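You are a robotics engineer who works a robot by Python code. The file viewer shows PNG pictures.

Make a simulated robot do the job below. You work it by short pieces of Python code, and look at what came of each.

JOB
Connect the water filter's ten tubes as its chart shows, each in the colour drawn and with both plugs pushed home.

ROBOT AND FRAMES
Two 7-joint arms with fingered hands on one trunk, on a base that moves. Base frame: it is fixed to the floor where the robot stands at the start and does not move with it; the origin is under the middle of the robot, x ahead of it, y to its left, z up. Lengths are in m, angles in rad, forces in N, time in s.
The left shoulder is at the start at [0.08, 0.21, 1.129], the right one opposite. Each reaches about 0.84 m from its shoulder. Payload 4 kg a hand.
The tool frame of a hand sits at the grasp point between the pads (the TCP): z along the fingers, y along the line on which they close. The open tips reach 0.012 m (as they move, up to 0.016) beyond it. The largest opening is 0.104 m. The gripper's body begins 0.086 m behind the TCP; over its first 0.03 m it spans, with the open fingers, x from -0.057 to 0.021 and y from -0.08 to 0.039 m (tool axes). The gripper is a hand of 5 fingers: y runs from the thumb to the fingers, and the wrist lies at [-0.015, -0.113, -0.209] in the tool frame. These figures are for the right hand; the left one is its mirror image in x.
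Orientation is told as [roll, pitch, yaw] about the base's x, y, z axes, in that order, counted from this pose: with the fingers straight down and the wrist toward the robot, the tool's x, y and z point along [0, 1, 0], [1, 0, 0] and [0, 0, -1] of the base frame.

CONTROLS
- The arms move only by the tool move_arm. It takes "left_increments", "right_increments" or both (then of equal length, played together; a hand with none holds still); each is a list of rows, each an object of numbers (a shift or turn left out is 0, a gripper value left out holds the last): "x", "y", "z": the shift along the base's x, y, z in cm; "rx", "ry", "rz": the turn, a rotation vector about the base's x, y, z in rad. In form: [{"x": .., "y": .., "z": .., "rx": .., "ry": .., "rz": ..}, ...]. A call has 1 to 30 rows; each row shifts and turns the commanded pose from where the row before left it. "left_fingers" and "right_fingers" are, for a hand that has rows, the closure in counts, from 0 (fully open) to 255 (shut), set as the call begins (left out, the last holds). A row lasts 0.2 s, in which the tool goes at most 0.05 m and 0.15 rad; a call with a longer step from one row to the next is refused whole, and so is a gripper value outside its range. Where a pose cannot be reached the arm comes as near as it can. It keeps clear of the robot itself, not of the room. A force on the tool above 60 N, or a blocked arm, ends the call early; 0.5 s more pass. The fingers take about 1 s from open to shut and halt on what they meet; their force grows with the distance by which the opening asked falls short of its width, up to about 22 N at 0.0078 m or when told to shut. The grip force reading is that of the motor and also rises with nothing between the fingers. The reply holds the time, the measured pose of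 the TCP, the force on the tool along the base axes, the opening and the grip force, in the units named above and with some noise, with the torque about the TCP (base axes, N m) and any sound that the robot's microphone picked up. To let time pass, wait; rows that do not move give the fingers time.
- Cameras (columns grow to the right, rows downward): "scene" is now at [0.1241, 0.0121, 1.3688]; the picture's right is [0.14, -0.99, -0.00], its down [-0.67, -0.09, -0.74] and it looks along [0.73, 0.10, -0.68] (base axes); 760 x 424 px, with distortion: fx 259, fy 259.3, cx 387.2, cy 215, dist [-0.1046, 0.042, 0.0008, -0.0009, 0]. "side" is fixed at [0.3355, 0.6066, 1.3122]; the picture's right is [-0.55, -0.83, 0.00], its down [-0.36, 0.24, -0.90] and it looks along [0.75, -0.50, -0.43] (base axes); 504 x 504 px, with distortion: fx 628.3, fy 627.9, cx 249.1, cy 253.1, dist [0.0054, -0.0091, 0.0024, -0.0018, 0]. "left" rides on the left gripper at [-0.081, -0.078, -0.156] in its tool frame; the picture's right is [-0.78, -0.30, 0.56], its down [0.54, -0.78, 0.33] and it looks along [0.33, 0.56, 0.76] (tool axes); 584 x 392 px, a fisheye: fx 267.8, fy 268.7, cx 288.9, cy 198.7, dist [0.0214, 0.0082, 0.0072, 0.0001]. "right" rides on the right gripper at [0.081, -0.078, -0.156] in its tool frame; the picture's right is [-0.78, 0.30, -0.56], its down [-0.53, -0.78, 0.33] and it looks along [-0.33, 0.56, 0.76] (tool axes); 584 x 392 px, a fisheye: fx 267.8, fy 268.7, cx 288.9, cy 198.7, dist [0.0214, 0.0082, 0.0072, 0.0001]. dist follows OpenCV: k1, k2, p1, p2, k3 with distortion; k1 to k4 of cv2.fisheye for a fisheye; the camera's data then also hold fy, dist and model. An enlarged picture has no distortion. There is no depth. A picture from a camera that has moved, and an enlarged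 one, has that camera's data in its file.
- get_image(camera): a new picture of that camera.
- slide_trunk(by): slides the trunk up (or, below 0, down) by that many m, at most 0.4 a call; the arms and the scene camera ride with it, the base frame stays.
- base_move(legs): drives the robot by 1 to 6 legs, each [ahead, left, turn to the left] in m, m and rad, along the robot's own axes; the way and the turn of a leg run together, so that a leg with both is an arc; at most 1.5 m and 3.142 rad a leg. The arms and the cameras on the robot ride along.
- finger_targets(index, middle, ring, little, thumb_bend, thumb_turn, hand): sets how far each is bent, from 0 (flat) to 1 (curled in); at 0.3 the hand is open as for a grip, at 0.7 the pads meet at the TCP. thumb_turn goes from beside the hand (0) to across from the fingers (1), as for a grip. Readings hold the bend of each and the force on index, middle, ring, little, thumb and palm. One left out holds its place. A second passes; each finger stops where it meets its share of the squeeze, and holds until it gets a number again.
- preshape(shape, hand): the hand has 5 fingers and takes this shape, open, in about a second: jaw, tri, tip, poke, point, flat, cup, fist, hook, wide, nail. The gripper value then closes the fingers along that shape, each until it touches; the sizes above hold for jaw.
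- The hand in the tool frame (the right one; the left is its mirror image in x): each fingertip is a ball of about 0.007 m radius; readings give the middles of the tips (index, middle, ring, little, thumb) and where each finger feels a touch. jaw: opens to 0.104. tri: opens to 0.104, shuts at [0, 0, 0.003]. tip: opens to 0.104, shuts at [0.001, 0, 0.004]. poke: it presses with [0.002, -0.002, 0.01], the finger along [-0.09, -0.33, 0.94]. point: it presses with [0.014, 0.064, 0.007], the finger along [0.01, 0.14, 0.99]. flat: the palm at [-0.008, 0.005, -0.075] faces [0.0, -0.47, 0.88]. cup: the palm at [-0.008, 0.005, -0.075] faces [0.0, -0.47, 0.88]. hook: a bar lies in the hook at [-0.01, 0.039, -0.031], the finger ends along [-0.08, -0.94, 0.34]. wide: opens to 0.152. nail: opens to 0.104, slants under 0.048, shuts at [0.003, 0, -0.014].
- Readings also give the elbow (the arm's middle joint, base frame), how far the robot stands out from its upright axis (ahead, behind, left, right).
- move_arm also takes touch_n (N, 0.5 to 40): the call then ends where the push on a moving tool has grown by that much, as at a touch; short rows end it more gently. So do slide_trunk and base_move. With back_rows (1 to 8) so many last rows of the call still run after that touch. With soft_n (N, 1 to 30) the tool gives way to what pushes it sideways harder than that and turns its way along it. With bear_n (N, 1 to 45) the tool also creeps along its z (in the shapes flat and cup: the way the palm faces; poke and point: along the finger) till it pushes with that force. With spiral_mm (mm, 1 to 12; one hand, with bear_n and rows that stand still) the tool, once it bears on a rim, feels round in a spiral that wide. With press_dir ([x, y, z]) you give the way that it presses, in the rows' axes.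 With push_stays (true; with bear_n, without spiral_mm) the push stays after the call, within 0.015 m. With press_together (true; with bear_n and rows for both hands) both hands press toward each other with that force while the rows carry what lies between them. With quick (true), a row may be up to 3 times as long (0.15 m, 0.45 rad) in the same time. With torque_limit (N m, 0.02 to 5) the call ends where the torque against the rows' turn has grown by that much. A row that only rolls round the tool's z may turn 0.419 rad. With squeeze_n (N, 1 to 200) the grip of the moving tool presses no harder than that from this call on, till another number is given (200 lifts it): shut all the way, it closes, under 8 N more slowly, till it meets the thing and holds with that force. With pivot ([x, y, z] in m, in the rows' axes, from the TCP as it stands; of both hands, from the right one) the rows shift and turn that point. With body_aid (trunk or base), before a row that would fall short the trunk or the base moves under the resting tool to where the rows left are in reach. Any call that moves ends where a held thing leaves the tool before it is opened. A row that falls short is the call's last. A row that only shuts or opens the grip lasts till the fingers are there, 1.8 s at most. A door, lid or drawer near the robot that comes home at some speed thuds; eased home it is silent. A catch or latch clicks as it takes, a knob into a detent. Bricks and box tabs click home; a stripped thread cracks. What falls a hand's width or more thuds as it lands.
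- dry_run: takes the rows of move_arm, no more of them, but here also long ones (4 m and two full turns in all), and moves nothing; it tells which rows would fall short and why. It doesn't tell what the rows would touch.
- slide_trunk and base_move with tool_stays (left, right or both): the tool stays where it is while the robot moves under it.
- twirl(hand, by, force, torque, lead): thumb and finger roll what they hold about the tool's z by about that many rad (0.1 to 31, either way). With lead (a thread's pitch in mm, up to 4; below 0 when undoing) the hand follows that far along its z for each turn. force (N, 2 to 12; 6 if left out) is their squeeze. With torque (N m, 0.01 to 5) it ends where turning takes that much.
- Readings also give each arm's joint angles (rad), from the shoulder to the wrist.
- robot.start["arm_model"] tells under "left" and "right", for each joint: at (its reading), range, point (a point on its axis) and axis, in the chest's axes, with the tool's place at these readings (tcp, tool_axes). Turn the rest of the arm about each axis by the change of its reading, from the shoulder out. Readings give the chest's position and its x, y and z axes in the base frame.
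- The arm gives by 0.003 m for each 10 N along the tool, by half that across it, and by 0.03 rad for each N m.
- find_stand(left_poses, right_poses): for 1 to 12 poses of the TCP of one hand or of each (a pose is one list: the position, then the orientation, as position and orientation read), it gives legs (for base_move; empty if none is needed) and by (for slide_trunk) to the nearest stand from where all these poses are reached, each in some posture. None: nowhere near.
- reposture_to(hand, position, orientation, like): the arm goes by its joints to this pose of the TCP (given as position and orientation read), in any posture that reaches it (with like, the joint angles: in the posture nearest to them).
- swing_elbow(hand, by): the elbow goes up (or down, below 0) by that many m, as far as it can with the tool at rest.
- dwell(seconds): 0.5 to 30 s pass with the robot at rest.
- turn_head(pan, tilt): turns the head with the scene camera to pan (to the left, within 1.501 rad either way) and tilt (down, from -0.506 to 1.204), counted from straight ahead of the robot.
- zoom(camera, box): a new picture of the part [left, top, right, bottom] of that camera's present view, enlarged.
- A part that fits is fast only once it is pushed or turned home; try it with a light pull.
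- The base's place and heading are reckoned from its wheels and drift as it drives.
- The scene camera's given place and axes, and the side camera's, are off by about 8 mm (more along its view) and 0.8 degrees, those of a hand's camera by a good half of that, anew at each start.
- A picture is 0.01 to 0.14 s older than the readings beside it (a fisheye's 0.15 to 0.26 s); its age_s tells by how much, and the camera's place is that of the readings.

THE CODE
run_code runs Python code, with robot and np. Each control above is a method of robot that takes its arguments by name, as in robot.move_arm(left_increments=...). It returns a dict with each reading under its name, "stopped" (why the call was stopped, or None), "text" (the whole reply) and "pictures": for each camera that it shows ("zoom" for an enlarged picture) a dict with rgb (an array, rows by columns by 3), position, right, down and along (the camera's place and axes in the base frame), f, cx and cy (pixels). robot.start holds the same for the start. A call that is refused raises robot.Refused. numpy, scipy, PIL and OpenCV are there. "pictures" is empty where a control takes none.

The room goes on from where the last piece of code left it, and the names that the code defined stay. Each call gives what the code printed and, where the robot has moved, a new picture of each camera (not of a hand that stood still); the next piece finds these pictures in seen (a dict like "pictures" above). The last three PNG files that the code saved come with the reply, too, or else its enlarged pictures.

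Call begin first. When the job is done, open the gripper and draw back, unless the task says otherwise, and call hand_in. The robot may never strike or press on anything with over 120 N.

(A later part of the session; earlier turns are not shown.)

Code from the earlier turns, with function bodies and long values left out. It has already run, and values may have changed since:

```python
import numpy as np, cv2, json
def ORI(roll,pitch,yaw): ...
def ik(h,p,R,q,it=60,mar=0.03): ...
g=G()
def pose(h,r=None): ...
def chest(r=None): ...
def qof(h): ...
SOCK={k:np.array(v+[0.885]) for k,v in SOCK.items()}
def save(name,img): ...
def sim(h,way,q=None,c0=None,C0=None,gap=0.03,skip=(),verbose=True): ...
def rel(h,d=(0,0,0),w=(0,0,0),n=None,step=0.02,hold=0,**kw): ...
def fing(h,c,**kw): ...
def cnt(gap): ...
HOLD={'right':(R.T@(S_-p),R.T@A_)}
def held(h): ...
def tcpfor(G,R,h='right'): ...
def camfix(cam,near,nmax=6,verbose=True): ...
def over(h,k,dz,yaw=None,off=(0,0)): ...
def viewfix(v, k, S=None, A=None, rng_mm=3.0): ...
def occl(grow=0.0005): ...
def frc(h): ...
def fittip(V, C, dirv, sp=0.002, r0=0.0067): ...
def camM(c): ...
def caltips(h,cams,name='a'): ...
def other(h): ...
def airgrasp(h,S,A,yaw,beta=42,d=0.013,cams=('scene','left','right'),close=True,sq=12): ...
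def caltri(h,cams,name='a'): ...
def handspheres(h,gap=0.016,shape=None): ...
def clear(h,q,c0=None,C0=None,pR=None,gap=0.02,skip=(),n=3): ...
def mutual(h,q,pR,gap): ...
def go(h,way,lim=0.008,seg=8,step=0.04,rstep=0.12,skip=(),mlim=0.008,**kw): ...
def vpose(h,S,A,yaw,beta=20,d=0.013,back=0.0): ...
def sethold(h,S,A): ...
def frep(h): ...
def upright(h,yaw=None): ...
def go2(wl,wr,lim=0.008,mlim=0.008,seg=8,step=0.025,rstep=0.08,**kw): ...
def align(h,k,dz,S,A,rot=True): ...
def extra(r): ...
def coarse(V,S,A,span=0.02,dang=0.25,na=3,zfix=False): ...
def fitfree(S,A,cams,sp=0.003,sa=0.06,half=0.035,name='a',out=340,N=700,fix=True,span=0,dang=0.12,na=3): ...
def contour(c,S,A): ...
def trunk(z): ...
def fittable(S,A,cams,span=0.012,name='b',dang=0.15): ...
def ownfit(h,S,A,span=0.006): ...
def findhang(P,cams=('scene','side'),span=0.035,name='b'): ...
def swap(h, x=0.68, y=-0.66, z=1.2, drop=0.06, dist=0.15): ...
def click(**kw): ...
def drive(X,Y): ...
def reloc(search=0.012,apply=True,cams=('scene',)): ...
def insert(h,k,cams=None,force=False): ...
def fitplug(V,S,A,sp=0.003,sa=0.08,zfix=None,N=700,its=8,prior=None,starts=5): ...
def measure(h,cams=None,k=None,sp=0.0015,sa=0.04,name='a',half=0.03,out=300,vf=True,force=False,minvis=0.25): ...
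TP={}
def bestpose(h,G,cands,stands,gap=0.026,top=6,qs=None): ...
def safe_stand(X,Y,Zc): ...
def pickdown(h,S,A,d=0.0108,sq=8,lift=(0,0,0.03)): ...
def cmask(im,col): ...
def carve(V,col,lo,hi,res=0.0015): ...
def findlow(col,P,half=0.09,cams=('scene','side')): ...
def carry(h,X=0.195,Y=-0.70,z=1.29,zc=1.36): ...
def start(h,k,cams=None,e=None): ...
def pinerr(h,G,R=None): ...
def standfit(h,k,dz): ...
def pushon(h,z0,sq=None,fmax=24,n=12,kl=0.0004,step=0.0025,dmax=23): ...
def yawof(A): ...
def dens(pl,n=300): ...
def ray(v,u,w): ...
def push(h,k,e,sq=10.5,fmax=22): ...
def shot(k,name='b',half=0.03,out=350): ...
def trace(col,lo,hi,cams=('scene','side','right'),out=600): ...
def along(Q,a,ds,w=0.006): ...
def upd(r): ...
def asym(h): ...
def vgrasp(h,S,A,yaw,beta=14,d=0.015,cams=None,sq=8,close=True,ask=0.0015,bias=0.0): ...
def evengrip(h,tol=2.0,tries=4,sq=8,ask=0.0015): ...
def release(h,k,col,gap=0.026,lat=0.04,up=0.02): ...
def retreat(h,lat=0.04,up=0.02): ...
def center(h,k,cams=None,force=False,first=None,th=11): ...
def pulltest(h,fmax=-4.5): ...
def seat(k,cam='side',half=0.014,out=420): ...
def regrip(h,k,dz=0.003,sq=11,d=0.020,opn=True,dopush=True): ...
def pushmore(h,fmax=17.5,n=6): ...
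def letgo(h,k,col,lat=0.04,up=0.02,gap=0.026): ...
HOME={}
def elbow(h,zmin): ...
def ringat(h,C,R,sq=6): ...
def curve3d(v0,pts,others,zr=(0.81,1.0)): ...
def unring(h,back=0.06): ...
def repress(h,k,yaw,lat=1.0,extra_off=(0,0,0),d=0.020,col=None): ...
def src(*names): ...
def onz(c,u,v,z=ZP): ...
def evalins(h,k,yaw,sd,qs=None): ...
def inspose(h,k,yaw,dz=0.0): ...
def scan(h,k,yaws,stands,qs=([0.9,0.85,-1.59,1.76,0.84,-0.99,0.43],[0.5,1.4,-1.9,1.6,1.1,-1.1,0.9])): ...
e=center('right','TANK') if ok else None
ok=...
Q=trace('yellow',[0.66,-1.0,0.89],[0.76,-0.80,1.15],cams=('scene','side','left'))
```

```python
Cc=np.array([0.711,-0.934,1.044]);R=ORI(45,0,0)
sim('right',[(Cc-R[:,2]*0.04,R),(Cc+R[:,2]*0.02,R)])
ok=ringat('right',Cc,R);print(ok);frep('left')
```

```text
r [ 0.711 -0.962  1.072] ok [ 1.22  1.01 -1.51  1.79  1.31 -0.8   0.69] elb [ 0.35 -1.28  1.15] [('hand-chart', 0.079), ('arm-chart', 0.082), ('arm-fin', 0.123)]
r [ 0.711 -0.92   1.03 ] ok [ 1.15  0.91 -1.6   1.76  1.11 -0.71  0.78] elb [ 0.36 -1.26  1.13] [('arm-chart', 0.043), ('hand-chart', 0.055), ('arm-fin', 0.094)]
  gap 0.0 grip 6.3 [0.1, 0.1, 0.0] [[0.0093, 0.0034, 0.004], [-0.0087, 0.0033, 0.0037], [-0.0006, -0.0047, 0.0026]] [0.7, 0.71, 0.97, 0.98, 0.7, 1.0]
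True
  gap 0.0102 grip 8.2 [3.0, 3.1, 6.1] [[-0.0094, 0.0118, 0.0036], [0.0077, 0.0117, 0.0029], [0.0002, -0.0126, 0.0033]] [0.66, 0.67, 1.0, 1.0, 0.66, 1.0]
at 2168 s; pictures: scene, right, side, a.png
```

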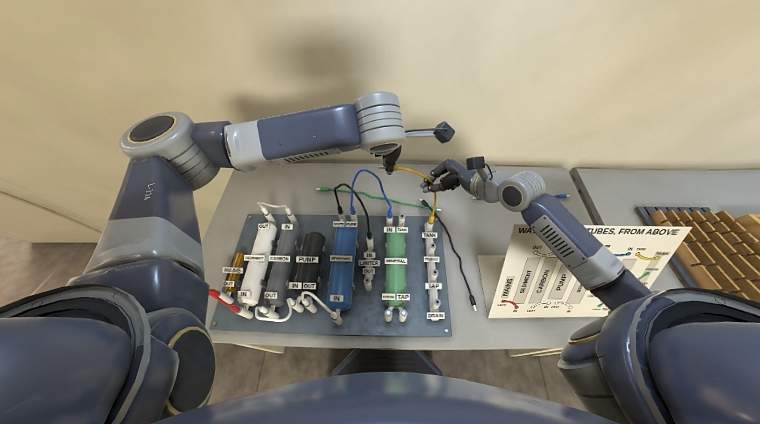

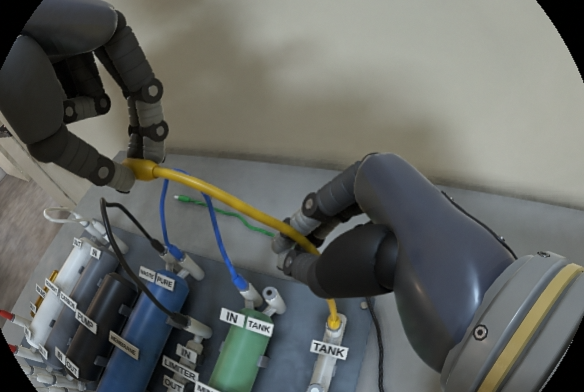

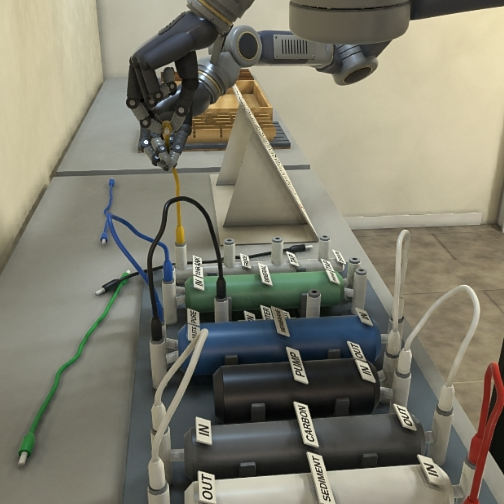

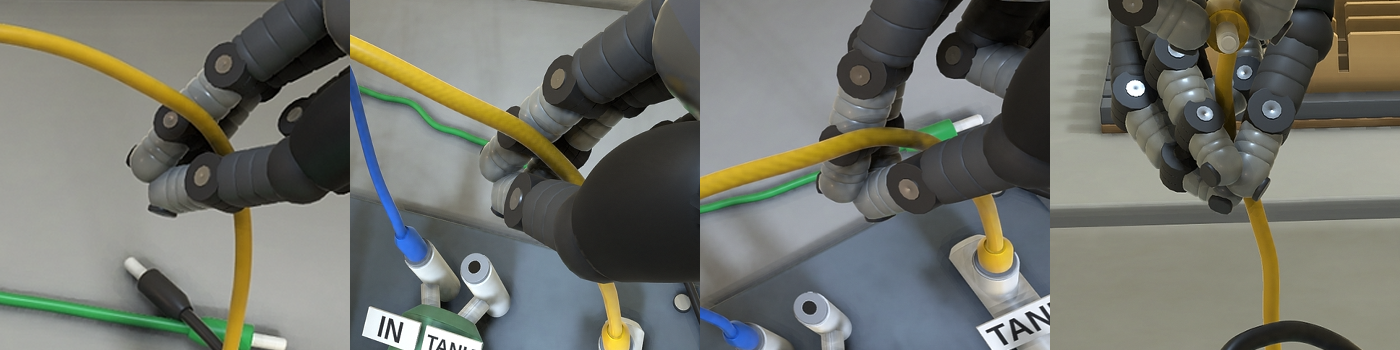

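```python
ok=go('left',([0.665,-0.815,1.075],ORI(-15,0,15)),step=0.01,touch_n=3);frep('left');frep('right')
fing('left',cnt(0.034));rel('left',[0,0.04,0.04],n=4)
ok=go('left',([0.64,-0.72,1.14],ORI(-14,0,-20)),step=0.02)
upd(robot.dwell(seconds=2));frep('right')
P=findlow('yellow',np.array([0.68,-0.85,0.99]),half=0.06,cams=('scene','side','left'))
S,A=fitfree(P,np.array([0,0.4,-0.9])/np.hypot(0.4,0.9),['scene','side'],0.0012,0.07,name='b',fix=False,span=0.02,dang=0.4,na=5,out=420)
```

```text
gap 0.0106 grip 8.4 [3.1, 3.4, 6.6] [[-0.009, 0.0119, 0.0028], [0.0095, 0.0112, 0.0044], [0.0002, -0.0126, 0.0033]] [0.67, 0.67, 1.0, 1.0, 0.66, 1.0]
  gap 0.0 grip 6.2 [0.1, 0.0, 0.0] [[0.0093, 0.0034, 0.004], [-0.0087, 0.0033, 0.0037], [-0.0006, -0.0047, 0.0026]] [0.7, 0.71, 1.0, 1.0, 0.7, 1.0]
  gap 0.0 grip 5.7 [0.0, 0.0, 0.0] [[0.0091, 0.0018, 0.003], [-0.0087, 0.0033, 0.0037], [0.0003, -0.0038, 0.0033]] [0.71, 0.71, 1.0, 1.0, 0.7, 1.0]
plug body near [ 0.6795 -0.8415  0.9762] 926
free [ 0.6781 -0.8359  0.9642] moved [-1.3  5.7 -0. ] axis [-0.099  0.433 -0.896] [50.6, 49.8] t 2180.2
at 2180 s; pictures: scene, left, side, b.png
```

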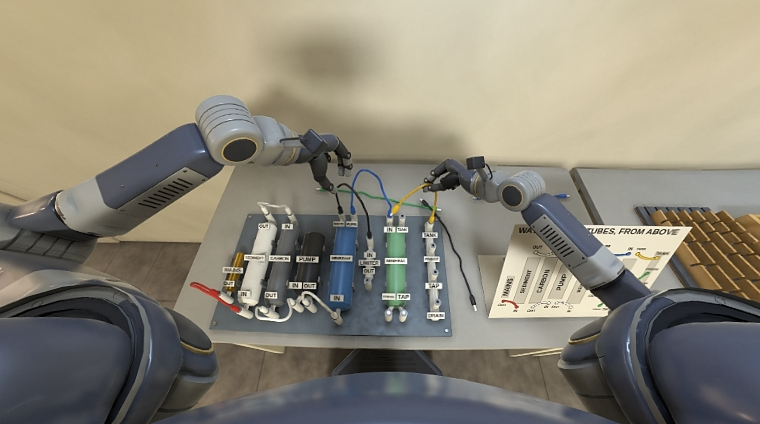

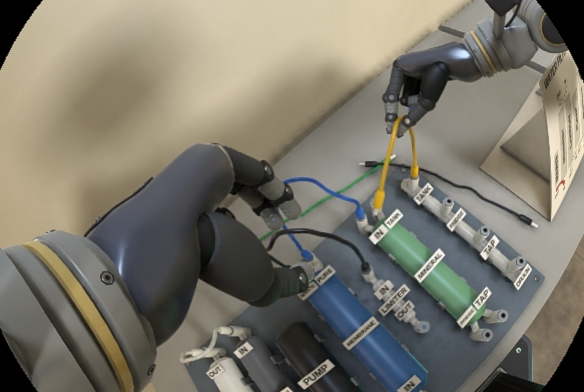

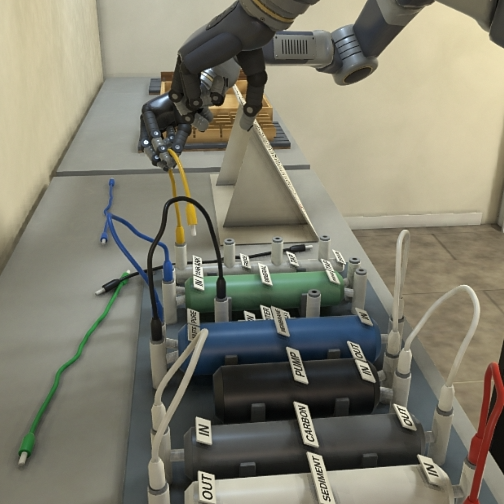

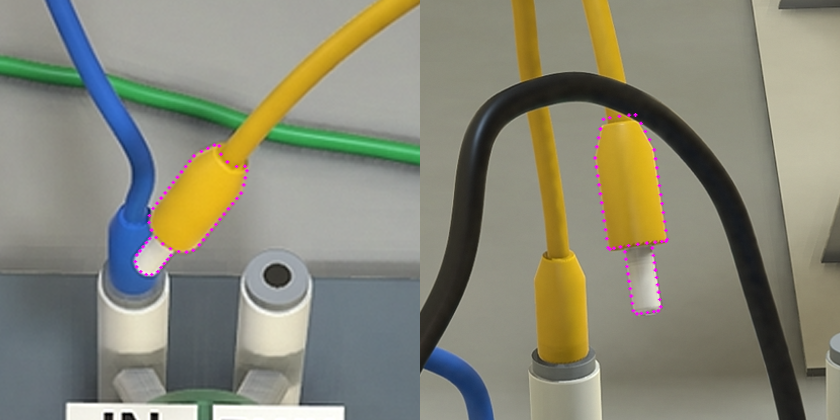

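```python
def mut(h,p,R,gap=0.034):
    c0,C0=chest();q,ok=ik(h,C0.T@(p-c0),C0.T@R,qof(h));return round(mutual(h,q,(p,R),gap),3),ok,q.round(2),clear(h,q,c0,C0,(p,R),gap,n=2)
for yaw in (-15,-30,-42):
    for b in (12,18): print(yaw,b,mut('left',*vpose('left',S,A,yaw,b,0.016)))
for p,o in (([0.69,-0.945,1.04],(45,0,0)),([0.69,-0.945,1.04],(35,0,-10)),([0.70,-0.945,1.04],(45,0,-15)),([0.69,-0.935,1.04],(50,0,-10))):
    print(p,o,mut('right',np.array(p),ORI(*o),0.0))
```

```text
-15 12 (0.023, True, array([ 0.1 ,  1.39, -1.76,  1.43,  0.92, -1.35,  1.17]), [(0.051, 'tips', 'plug'), (0.071, 'hand', 'plug')])
-15 18 (0.025, True, array([ 0.18,  1.36, -1.74,  1.47,  0.93, -1.29,  1.17]), [(0.05, 'tips', 'plug'), (0.07, 'hand', 'plug')])
-30 12 (0.017, True, array([ 0.15,  1.39, -1.74,  1.39,  1.08, -1.23,  0.82]), [(0.05, 'tips', 'plug'), (0.069, 'hand', 'plug')])
-30 18 (0.022, True, array([ 0.21,  1.36, -1.7 ,  1.4 ,  1.12, -1.18,  0.8 ]), [(0.049, 'tips', 'plug'), (0.068, 'hand', 'plug')])
-42 12 (0.012, True, array([ 0.17,  1.38, -1.71,  1.32,  1.23, -1.18,  0.52]), [(0.049, 'tips', 'plug'), (0.069, 'hand', 'plug')])
-42 18 (0.017, True, array([ 0.21,  1.36, -1.67,  1.3 ,  1.29, -1.16,  0.48]), [(0.049, 'tips', 'plug'), (0.067, 'hand', 'plug')])
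[0.69, -0.945, 1.04] (45, 0, 0) (0.21, True, array([ 1.29,  0.91, -1.64,  1.82,  1.19, -0.73,  0.69]), [(0.047, 'hand', 'chart'), (0.055, 'arm', 'chart')])
[0.69, -0.945, 1.04] (35, 0, -10) (0.203, True, array([ 1.2 ,  0.91, -1.65,  1.96,  0.69, -0.92,  1.18]), [(0.074, 'hand', 'chart'), (0.086, 'arm', 'chart')])
[0.7, -0.945, 1.04] (45, 0, -15) (0.214, True, array([ 1.31,  0.78, -1.67,  1.94,  0.67, -0.8 ,  1.17]), [(0.054, 'hand', 'chart'), (0.064, 'arm', 'chart')])
[0.69, -0.935, 1.04] (50, 0, -10) (0.202, True, array([ 1.38,  0.75, -1.7 ,  1.9 ,  0.88, -0.7 ,  0.95]), [(0.039, 'hand', 'chart'), (0.045, 'arm', 'chart')])
at 2180 s; pictures: none, as the robot has not moved
```

```python
ok=go('right',([0.697,-0.942,1.034],ORI(42,0,0)),step=0.008,touch_n=3);upd(robot.dwell(seconds=1.5));print(frc('right'))
S,A=fitfree(S+[-0.014,-0.022,0.004],A,['scene','side'],0.0012,0.07,name='b',fix=False,span=0.015,dang=0.2,na=5,out=420)
print(mut('left',*vpose('left',S,A,-25,13,0.016)))
p,R=vpose('left',S,A,-25,13,0.016,0.04)
if ok and min(g.sc)>20: ok=go('left',(p+[0,0.0,0.10],R),step=0.02)
if ok and min(g.sc)>20: ok=vgrasp('left',S,A,-25,beta=13,d=0.016);print(ok)
```

```text
[-0.1428  0.2091 -0.28  ]
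free [ 0.6478 -0.8626  0.969 ] moved [-16.3  -4.8   0.8] axis [-0.171  0.439 -0.882] [48.1, 47.7] t 2184.2
(0.018, True, array([ 0.06,  1.4 , -1.72,  1.39,  1.11, -1.32,  0.98]), [(0.072, 'tips', 'plug'), (0.086, 'hand', 'plug')])
free [ 0.6451 -0.8665  0.9675] moved [-2.7 -3.9 -1.5] axis [-0.181  0.409 -0.894] [51.6, 23.9, 37.5] t 2188.0
free [ 0.6449 -0.8664  0.9668] moved [-0.2  0.1 -0.7] axis [-0.194  0.418 -0.887] [10.4, 34.0, 42.7] t 2189.4
  G-pinch in tool mm [-1.6  0.  -0.4]
  gap 0.0072 grip 7.9 [4.7, 2.9, 6.4] [[-0.0091, 0.01, 0.0049], [0.0091, 0.0045, 0.0033], [-0.0003, -0.0106, 0.0019]] [0.68, 0.71, 1.0, 1.0, 0.66, 1.0]
  asym 4.2
  gap 0.0054 grip 5.5 [1.5, 3.7, 3.9] [[-0.0074, 0.0044, 0.0025], [0.0087, 0.009, 0.0038], [-0.0007, -0.0106, 0.0018]] [0.71, 0.69, 1.0, 1.0, 0.66, 1.0]
  asym -4.1
  gap 0.0018 grip 5.7 [3.8, 2.3, 6.5] [[-0.0088, 0.0093, 0.0053], [0.0092, 0.0083, 0.0034], [0.0003, -0.0097, 0.0026]] [0.67, 0.68, 1.0, 1.0, 0.7, 1.0]
  asym 1.7
right no holes
left tilt [-14.8  26.4] inhand [ 3.1 -1.7 21.6] [ 0.21 -0.05  0.98] {'scene': 38.2, 'left': 17.5, 'right': 4.1, 'side': 35.3} [ 0.641  -0.8602  0.9512] 
True
at 2206 s; pictures: scene, right, left, side, b.png, a.png
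```

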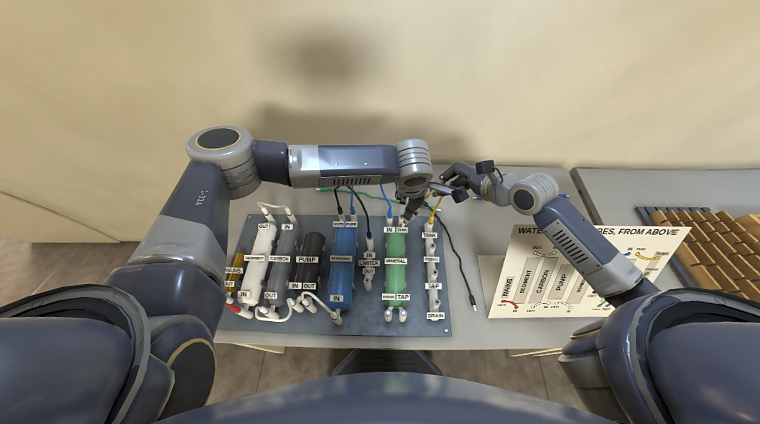

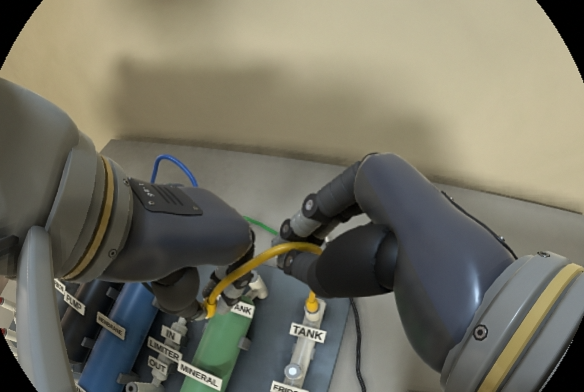

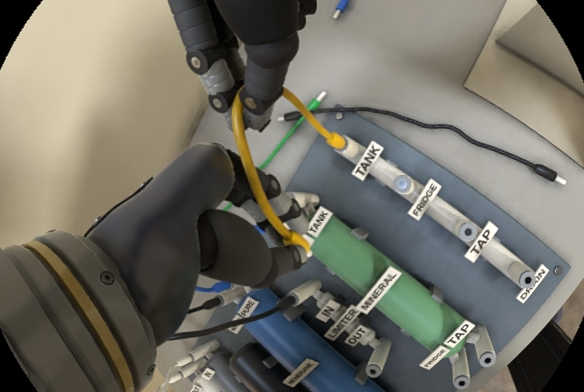

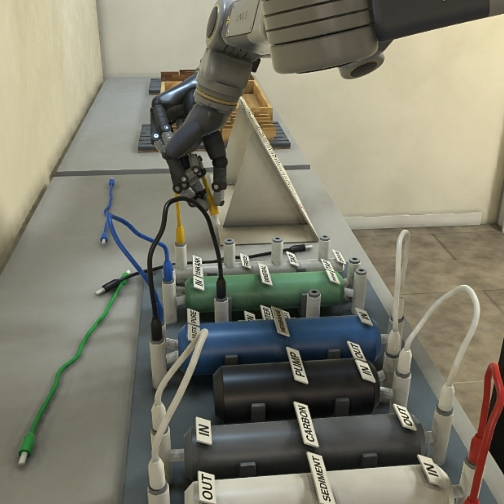

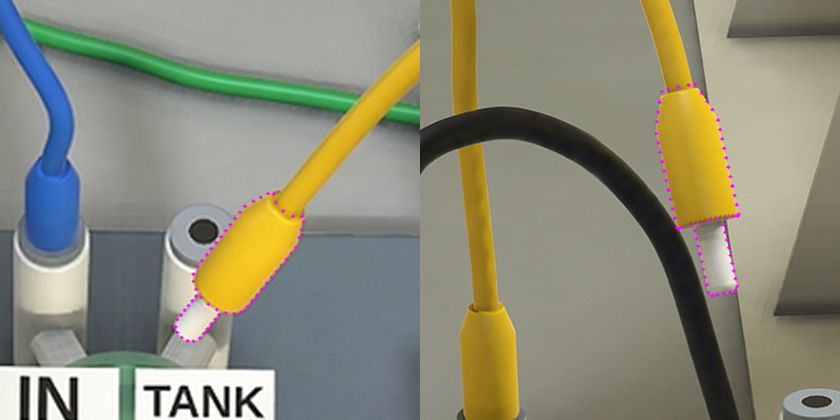

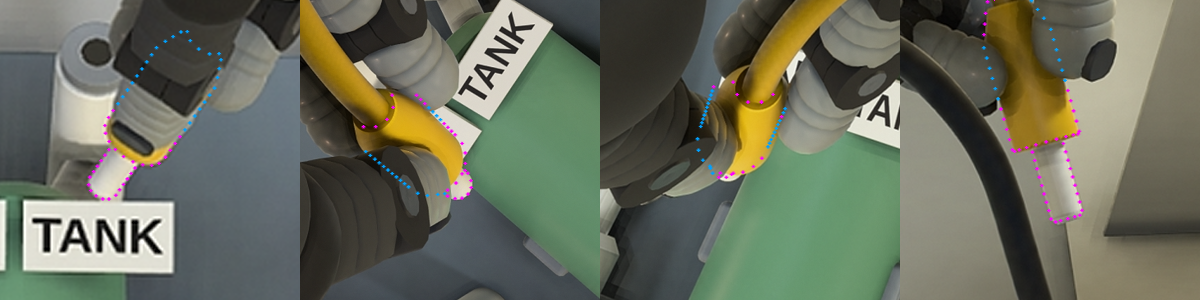

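```python
rel('right',[0,0,-0.006],n=2)
ok=unring('right');frep('left');frep('right');print(ok,frc('right'))
if ok: ok=go('right',([0.72,-1.06,1.15],ORI(35,0,-5)),step=0.02,touch_n=3)
if ok:
    S,A=held('left');R=upright('left',-32)
    ok=go('left',(S+[0.025,-0.004,-0.005]-R@HOLD['left'][0],R),step=0.01,rstep=0.06,touch_n=4);frep('left')
    measure('left',sp=0.002,sa=0.08)
```

```text
gap 0.0005 grip 6.0 [5.4, 4.3, 7.1] [[-0.0084, 0.0099, 0.0049], [0.0092, 0.0083, 0.0034], [0.0017, -0.0093, 0.0032]] [0.67, 0.68, 1.0, 1.0, 0.7, 1.0]
  gap 0.0342 grip 0.1 [0.0, 0.0, 0.1] [[0.0084, 0.0243, 0.0043], [-0.0089, 0.0248, 0.0041], [-0.0001, -0.0262, 0.0031]] [0.56, 0.56, 0.95, 0.96, 0.57, 1.0]
True [-0.1639 -1.2935  0.    ]
  gap 0.0005 grip 5.7 [5.4, 4.3, 7.0] [[-0.0084, 0.0099, 0.0049], [0.0092, 0.0083, 0.0034], [0.0017, -0.0093, 0.0032]] [0.67, 0.68, 1.0, 1.0, 0.7, 1.0]
left tilt [-1.6 -2.8] inhand [ 2.1 -0.6 20.8] [ 0.15 -0.04  0.99] {'scene': 21.0, 'left': 19.5, 'right': 15.3, 'side': 31.5} [ 0.6698 -0.8719  0.9444]
at 2219 s; pictures: scene, right, left, side, a.png
```

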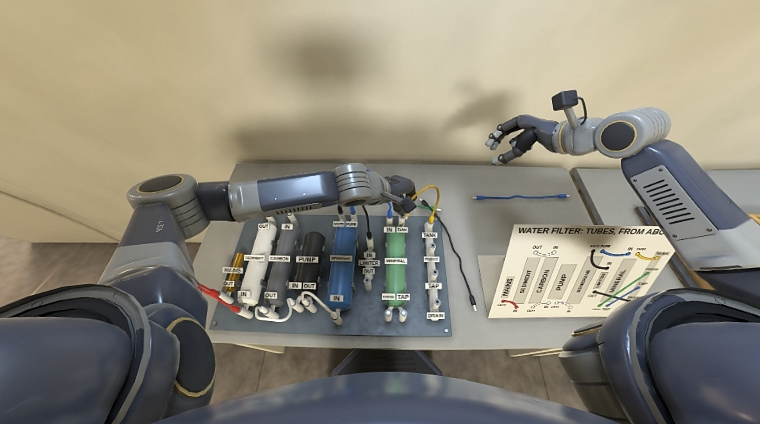

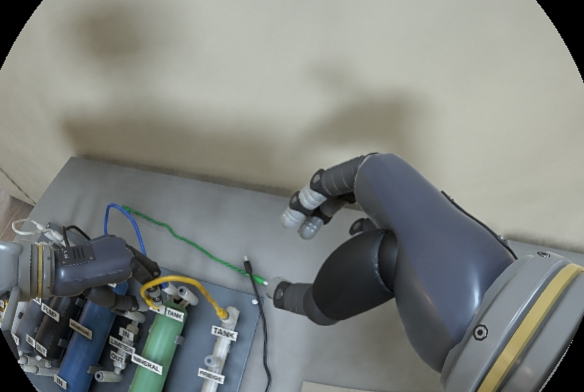

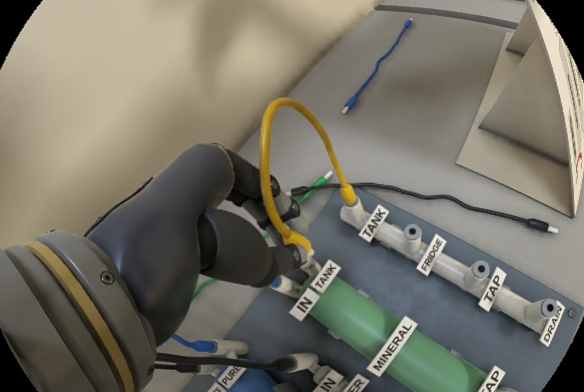

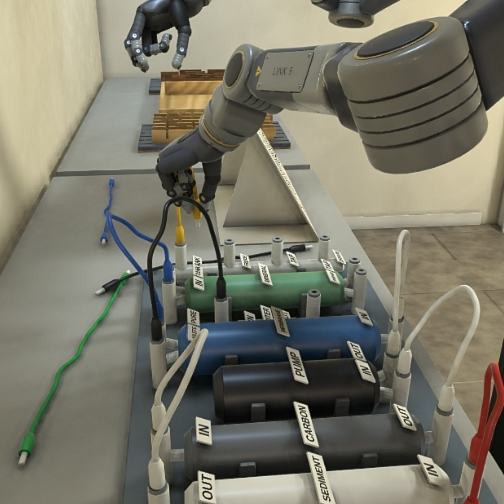

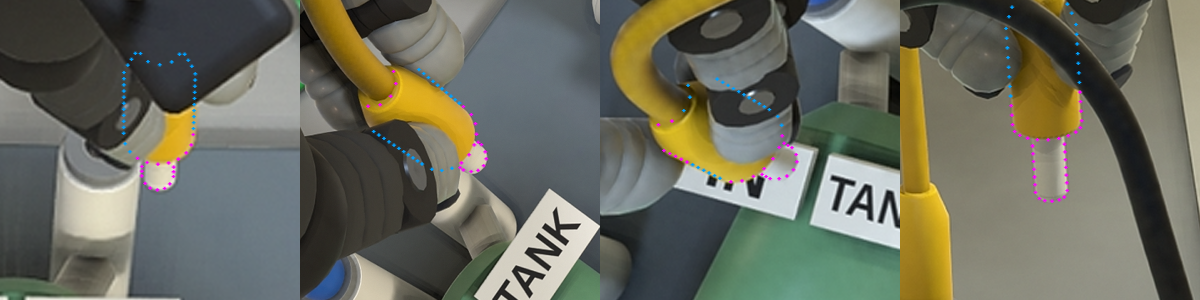

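```python
ok=go('left',over('left','minK',0.035,-34,off=(-0.01,-0.01)),step=0.008,touch_n=3,lim=0.003)
if ok: ok=go('left',over('left','minK',0.009,-34),step=0.008,touch_n=3,lim=0.001)
print(ok,frc('left'));frep('left')
if ok: measure('left',k='minK',sp=0.002,sa=0.06)
```

```text
True [0.6809 0.4317 0.4   ]
  gap 0.0005 grip 5.9 [5.3, 4.2, 7.0] [[-0.0084, 0.0099, 0.0049], [0.0092, 0.0083, 0.0034], [0.0017, -0.0093, 0.0032]] [0.67, 0.68, 1.0, 1.0, 0.7, 1.0]
left tilt [-0.7 -1. ] inhand [ 0.8 -1.  20. ] [ 0.12 -0.05  0.99] {'scene': 15.6, 'left': 18.0, 'right': 20.9, 'side': 15.9} ('tip-hole mm', array([-1.2, -0.6,  9.9]))  sc[-0.2  0.1] le[0.1 0.2] ri[-0.7  0.1] siNone
at 2223 s; pictures: scene, left, side, a.png
```

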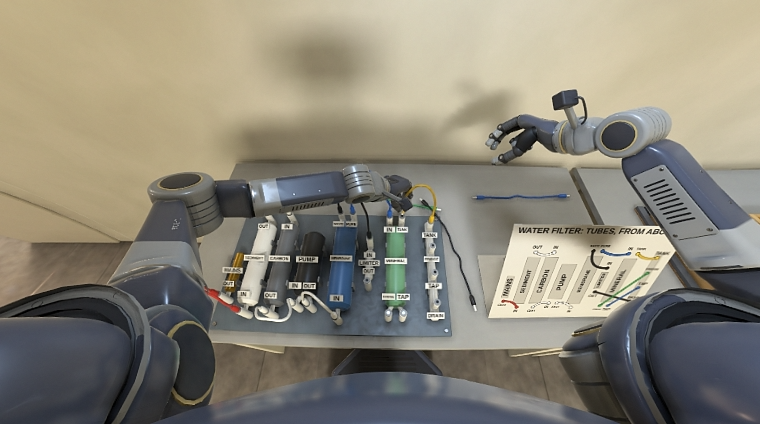

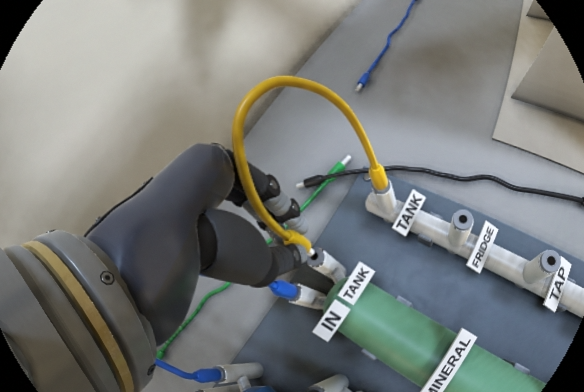

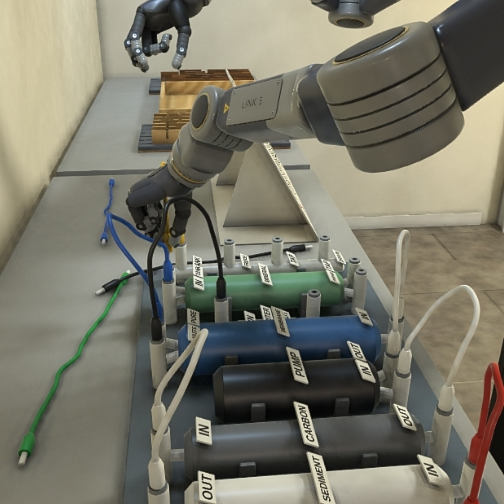

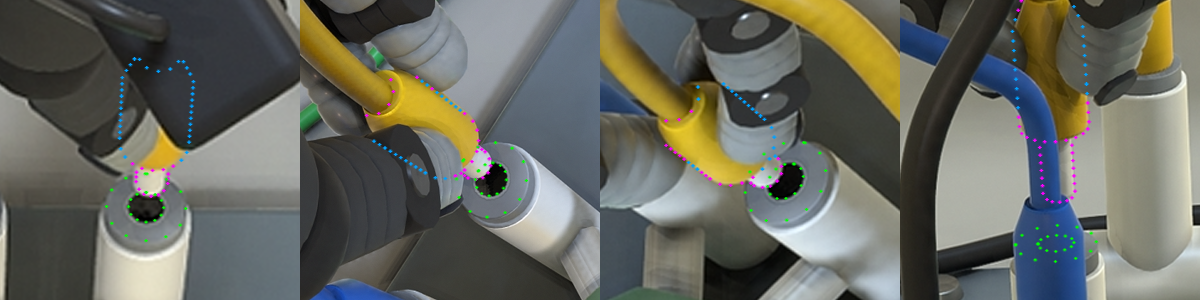

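```python
e=center('left','minK');print(e)
if e is not None:
    ok=push('left','minK',e);print(ok)
    if ok: pushmore('left',fmax=16.5,n=4)
shot('minK')
```

```text
left tilt [-0.7 -0.8] inhand [ 0.8 -1.  20. ] [ 0.13 -0.05  0.99] {'scene': 15.1, 'left': 20.7, 'right': 22.6, 'side': 17.4} ('tip-hole mm', array([-1.2, -0.7,  9.9]))  sc[-0.2  0.1] le[0.2 0.4] ri[-0.5  0.1] siNone
left tilt [0.1 0.3] inhand [ 0.1 -0.6 20. ] [ 0.13 -0.05  0.99] {'left': 23.6, 'right': 21.3, 'side': 16.6} ('tip-hole mm', array([-0.6, -0.4,  3.5]))  le[ 0.3 -0.2] ri[-0.5  0.2] siNone
[-0.0006 -0.0004  0.0035]
  in 8.1 [ 0.1 -0.4  4.7]
  gap 0.0001 grip 11.3 [6.4, 5.4, 11.2] [[-0.01, 0.0084, 0.005], [0.0091, 0.0086, 0.0037], [0.0017, -0.0093, 0.0032]] [0.67, 0.68, 1.0, 1.0, 0.7, 1.0]
  >> heard: snap
  push 10.8:3.0(-0,-1) 12.9:5.4(-0,0) 12.0:9.2(-1,1) 13.4:11.4(0,1) 17.2:11.8(-0,1) SNAP [-0.1  0.7 11.8]
  gap 0.0002 grip 10.6 [8.4, 7.2, 13.7] [[-0.0091, 0.0096, 0.005], [0.0091, 0.0086, 0.0037], [0.0017, -0.0093, 0.0032]] [0.67, 0.68, 1.0, 1.0, 0.7, 1.0]
True
  more 3.6:11.0 3.4:12.7 3.1:16.2 0.2:17.5
  gap 0.0001 grip 10.2 [9.7, 8.9, 14.6] [[-0.0082, 0.0092, 0.0042], [0.0091, 0.0086, 0.0037], [0.0002, -0.0088, 0.0034]] [0.68, 0.69, 1.0, 1.0, 0.7, 1.0]
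at 2236 s; pictures: scene, left, side, a.png, b.png
```

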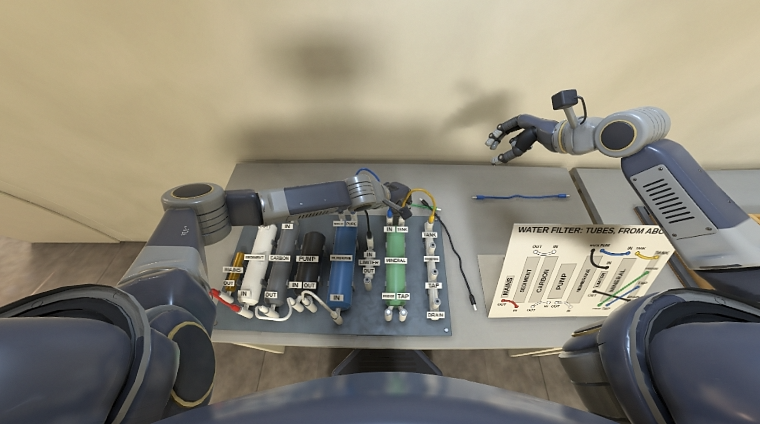

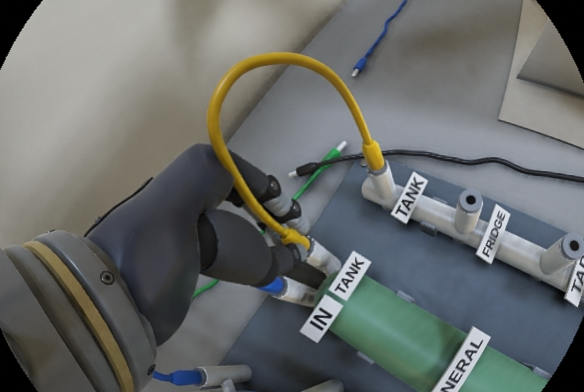

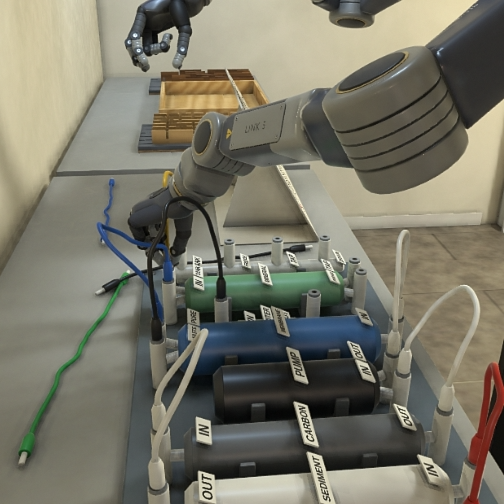

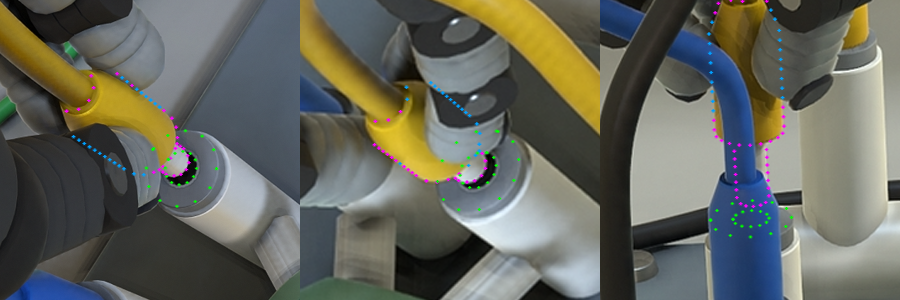

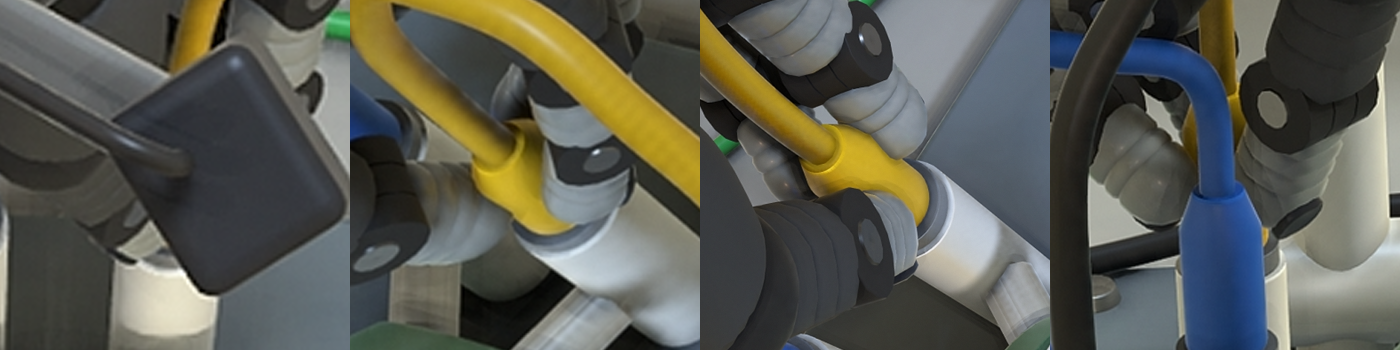

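```python
ok=letgo('left','minK','yellow',lat=0.012,up=0.035);HOME['minK']=1
if ok: ok=go('left',[(pose('left')[0]+[0.005,0.015,0.07],None),(pose('left')[0]+[0.0,0.03,0.20],ORI(-5,0,-20))],step=0.02,touch_n=4)
print(ok)
save('b',np.hstack([seat(k,c,out=300) for k,c in (('minK','scene'),('minK','right'),('TANK','side'),('minI','side'),('memP','scene'))]))
```

```text
True
at 2251 s; pictures: scene, left, side, c.png, b.png
```

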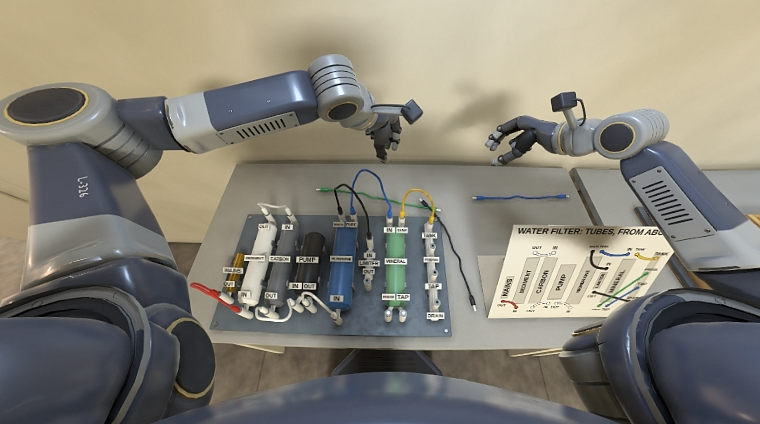

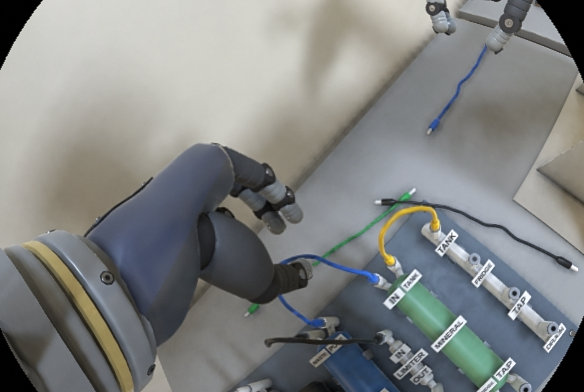

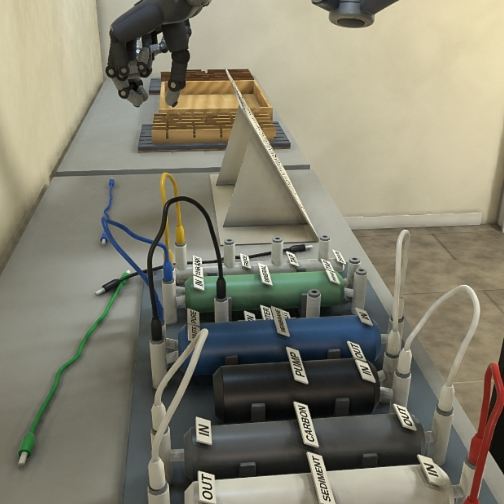

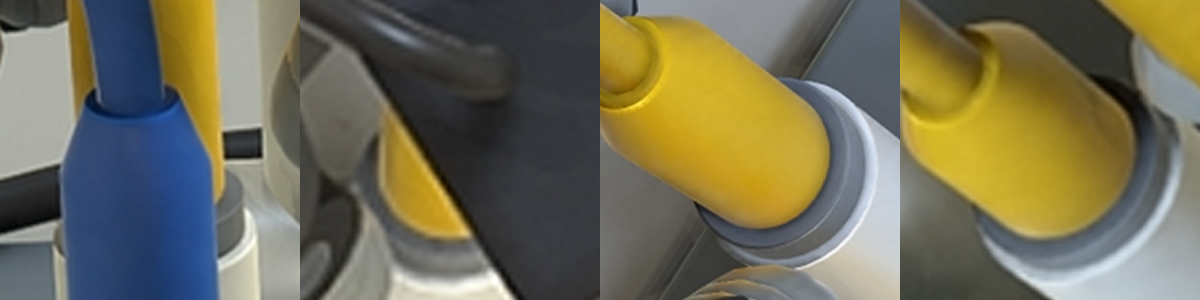

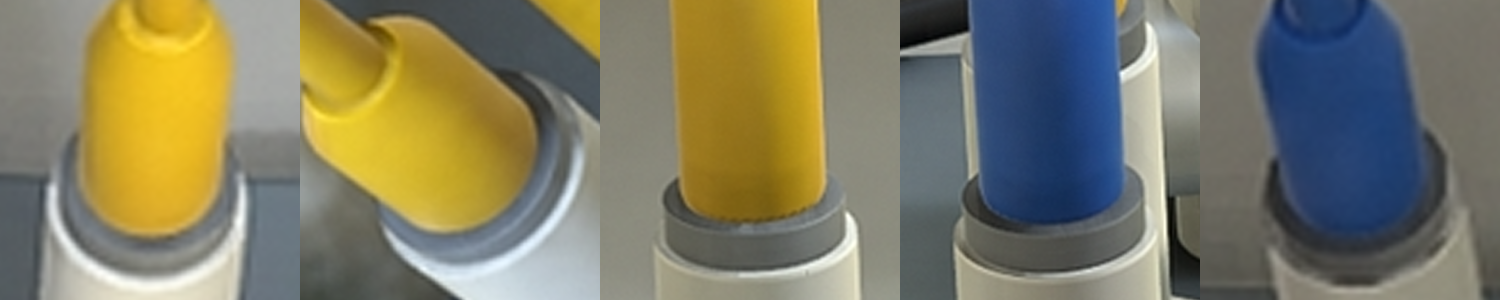

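```python
ok=go2(([0.70,-0.80,1.19],ORI(-5,0,-15)),([0.67,-1.09,1.28],ORI(25,0,15)))
print(ok,safe_stand(0.235,-1.06,1.32),safe_stand(0.235,-1.06,1.27))
if ok and safe_stand(0.235,-1.06,1.32):
    drive(0.2,-1.06);drive(0.235,-1.06);reloc(0.02)
    if safe_stand(0.235,-1.06,1.27): trunk(1.27)
    reloc(0.008)
S,A=fittable(*TP['b1'],['scene','right','side']);print(yawof(A))
for o in ((0,0,2),(0,0,-6),(-2,0,-12)):
    R=ORI(*o);T=tcpfor(S-A*0.010,R,'left')
    sim('left',[(T+[-0.02,0.06,0.20],R),(T+[0,0.01,0.06],R),(T,R)])
```

```text
True True True
robot [ 0.1946 -1.0607  0.    ] 0.17
robot [ 0.2384 -1.0625  0.    ] 0.11
reloc n 5 shift mm [-1.3  0.4] deg -0.04 res 0.08
reloc n 5 shift mm [ 0. -0.] deg -0.01 res 0.08
table plug [ 0.8436 -1.1401  0.8092] moved [ 0.3 -0.8  0.2] [-0.051  0.998  0.031] [47.4, 49.2, 50.3]
2.945540857507563
l [ 0.826 -1.089  1.012] ok [ 0.12  1.56 -1.74  1.28  0.97 -1.21  1.37] elb [ 0.61 -0.8   1.27] [('arm-chart', 0.127), ('hand-chart', 0.152), ('tips-chart', 0.153)]
l [ 0.846 -1.139  0.872] ok [-0.16  1.29 -1.84  0.82  0.84 -0.96  1.41] elb [ 0.61 -0.88  1.19] [('arm-chart', 0.072), ('hand-table', 0.075), ('hand-chart', 0.104)]
l [ 0.846 -1.149  0.812] ok [-0.29  1.17 -1.84  0.58  0.83 -0.83  1.4 ] elb [ 0.59 -0.91  1.16] [('hand-table', 0.015), ('arm-chart', 0.046), ('hand-chart', 0.103)]
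l [ 0.827 -1.089  1.012] ok [ 0.16  1.55 -1.73  1.3   0.98 -1.13  1.23] elb [ 0.61 -0.78  1.27] [('arm-chart', 0.131), ('hand-chart', 0.153), ('tips-chart', 0.154)]
l [ 0.847 -1.139  0.872] ok [-0.11  1.28 -1.83  0.86  0.84 -0.88  1.27] elb [ 0.61 -0.86  1.19] [('hand-table', 0.075), ('arm-chart', 0.079), ('hand-chart', 0.107)]
l [ 0.847 -1.149  0.812] ok [-0.23  1.17 -1.84  0.64  0.82 -0.75  1.27] elb [ 0.59 -0.9   1.16] [('hand-table', 0.015), ('arm-chart', 0.057), ('hand-chart', 0.106)]
l [ 0.827 -1.089  1.012] ok [ 0.22  1.53 -1.71  1.32  1.01 -1.04  1.1 ] elb [ 0.61 -0.77  1.26] [('arm-chart', 0.138), ('hand-chart', 0.153), ('tips-chart', 0.154)]
l [ 0.847 -1.139  0.872] ok [-0.05  1.27 -1.81  0.9   0.86 -0.79  1.15] elb [ 0.61 -0.85  1.19] [('hand-table', 0.075), ('arm-chart', 0.084), ('hand-chart', 0.112)]
l [ 0.847 -1.149  0.812] ok [-0.17  1.15 -1.82  0.68  0.84 -0.67  1.15] elb [ 0.59 -0.88  1.16] [('hand-table', 0.015), ('arm-chart', 0.072), ('hand-chart', 0.111)]
at 2259 s; pictures: scene, right, left, side, b.png
```

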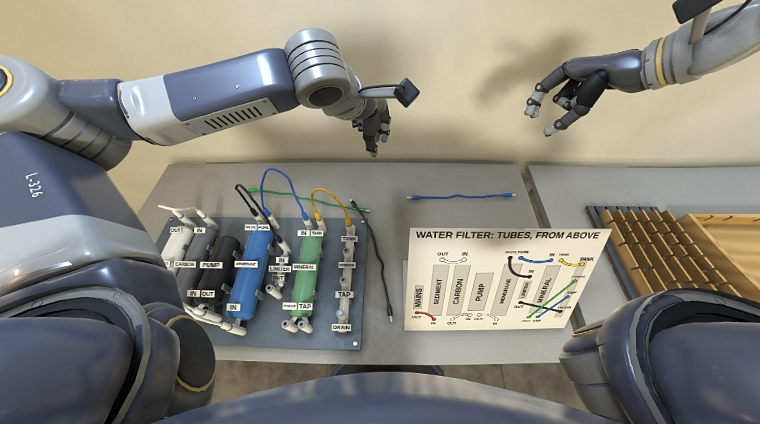

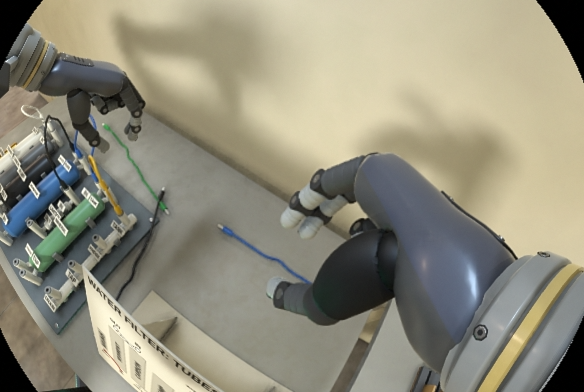

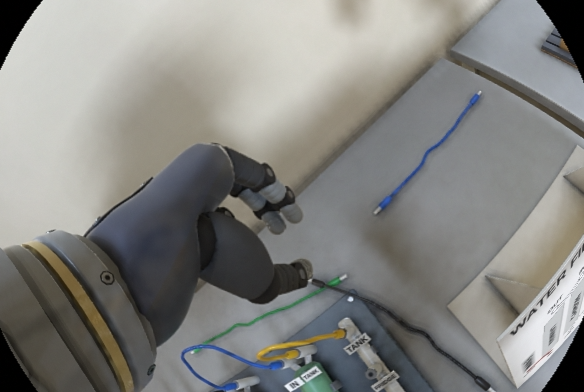

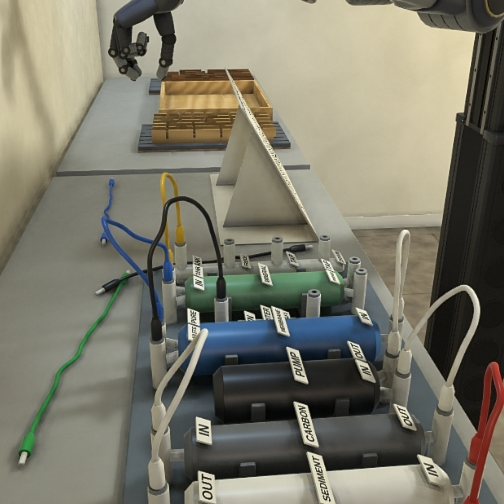

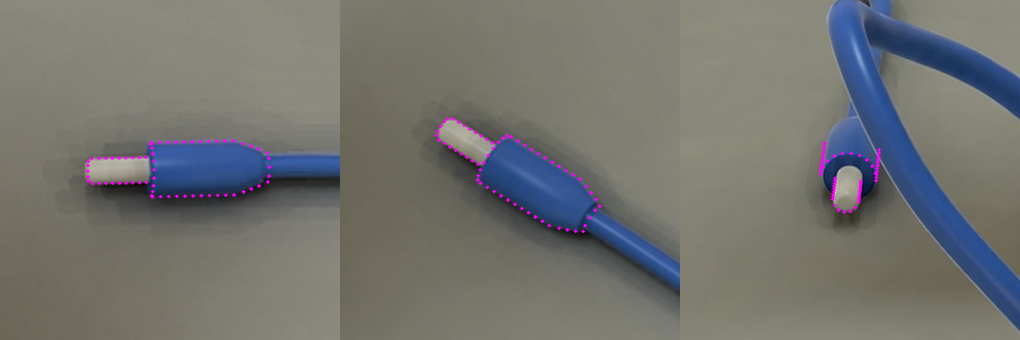

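```python
z=robot.zoom(camera='scene',box=[470,228,650,332])['pictures']['zoom']['rgb'];save('c',cv2.resize(z,None,fx=1.4,fy=1.4,interpolation=cv2.INTER_CUBIC))
R=ORI(0,0,1);T=tcpfor(S-A*0.010,R,'left');fing('left',cnt(0.028))
ok=go('left',[(T+[-0.02,0.06,0.20],R),(T+[0,0.01,0.06],R),(T+[0,0,0.02],R)],step=0.03,lim=0.002)
if ok:
    S2,A2=ownfit('left',S,A);save('a',g.ims[0]);pinerr('left',S2-A2*0.010)
```

```text
own fit moved [-1.8 -3.6  0. ] [38.3]
  G-pinch in tool mm [-4.6 -0.4 19.3]
at 2264 s; pictures: scene, left, side, c.png, a.png
```

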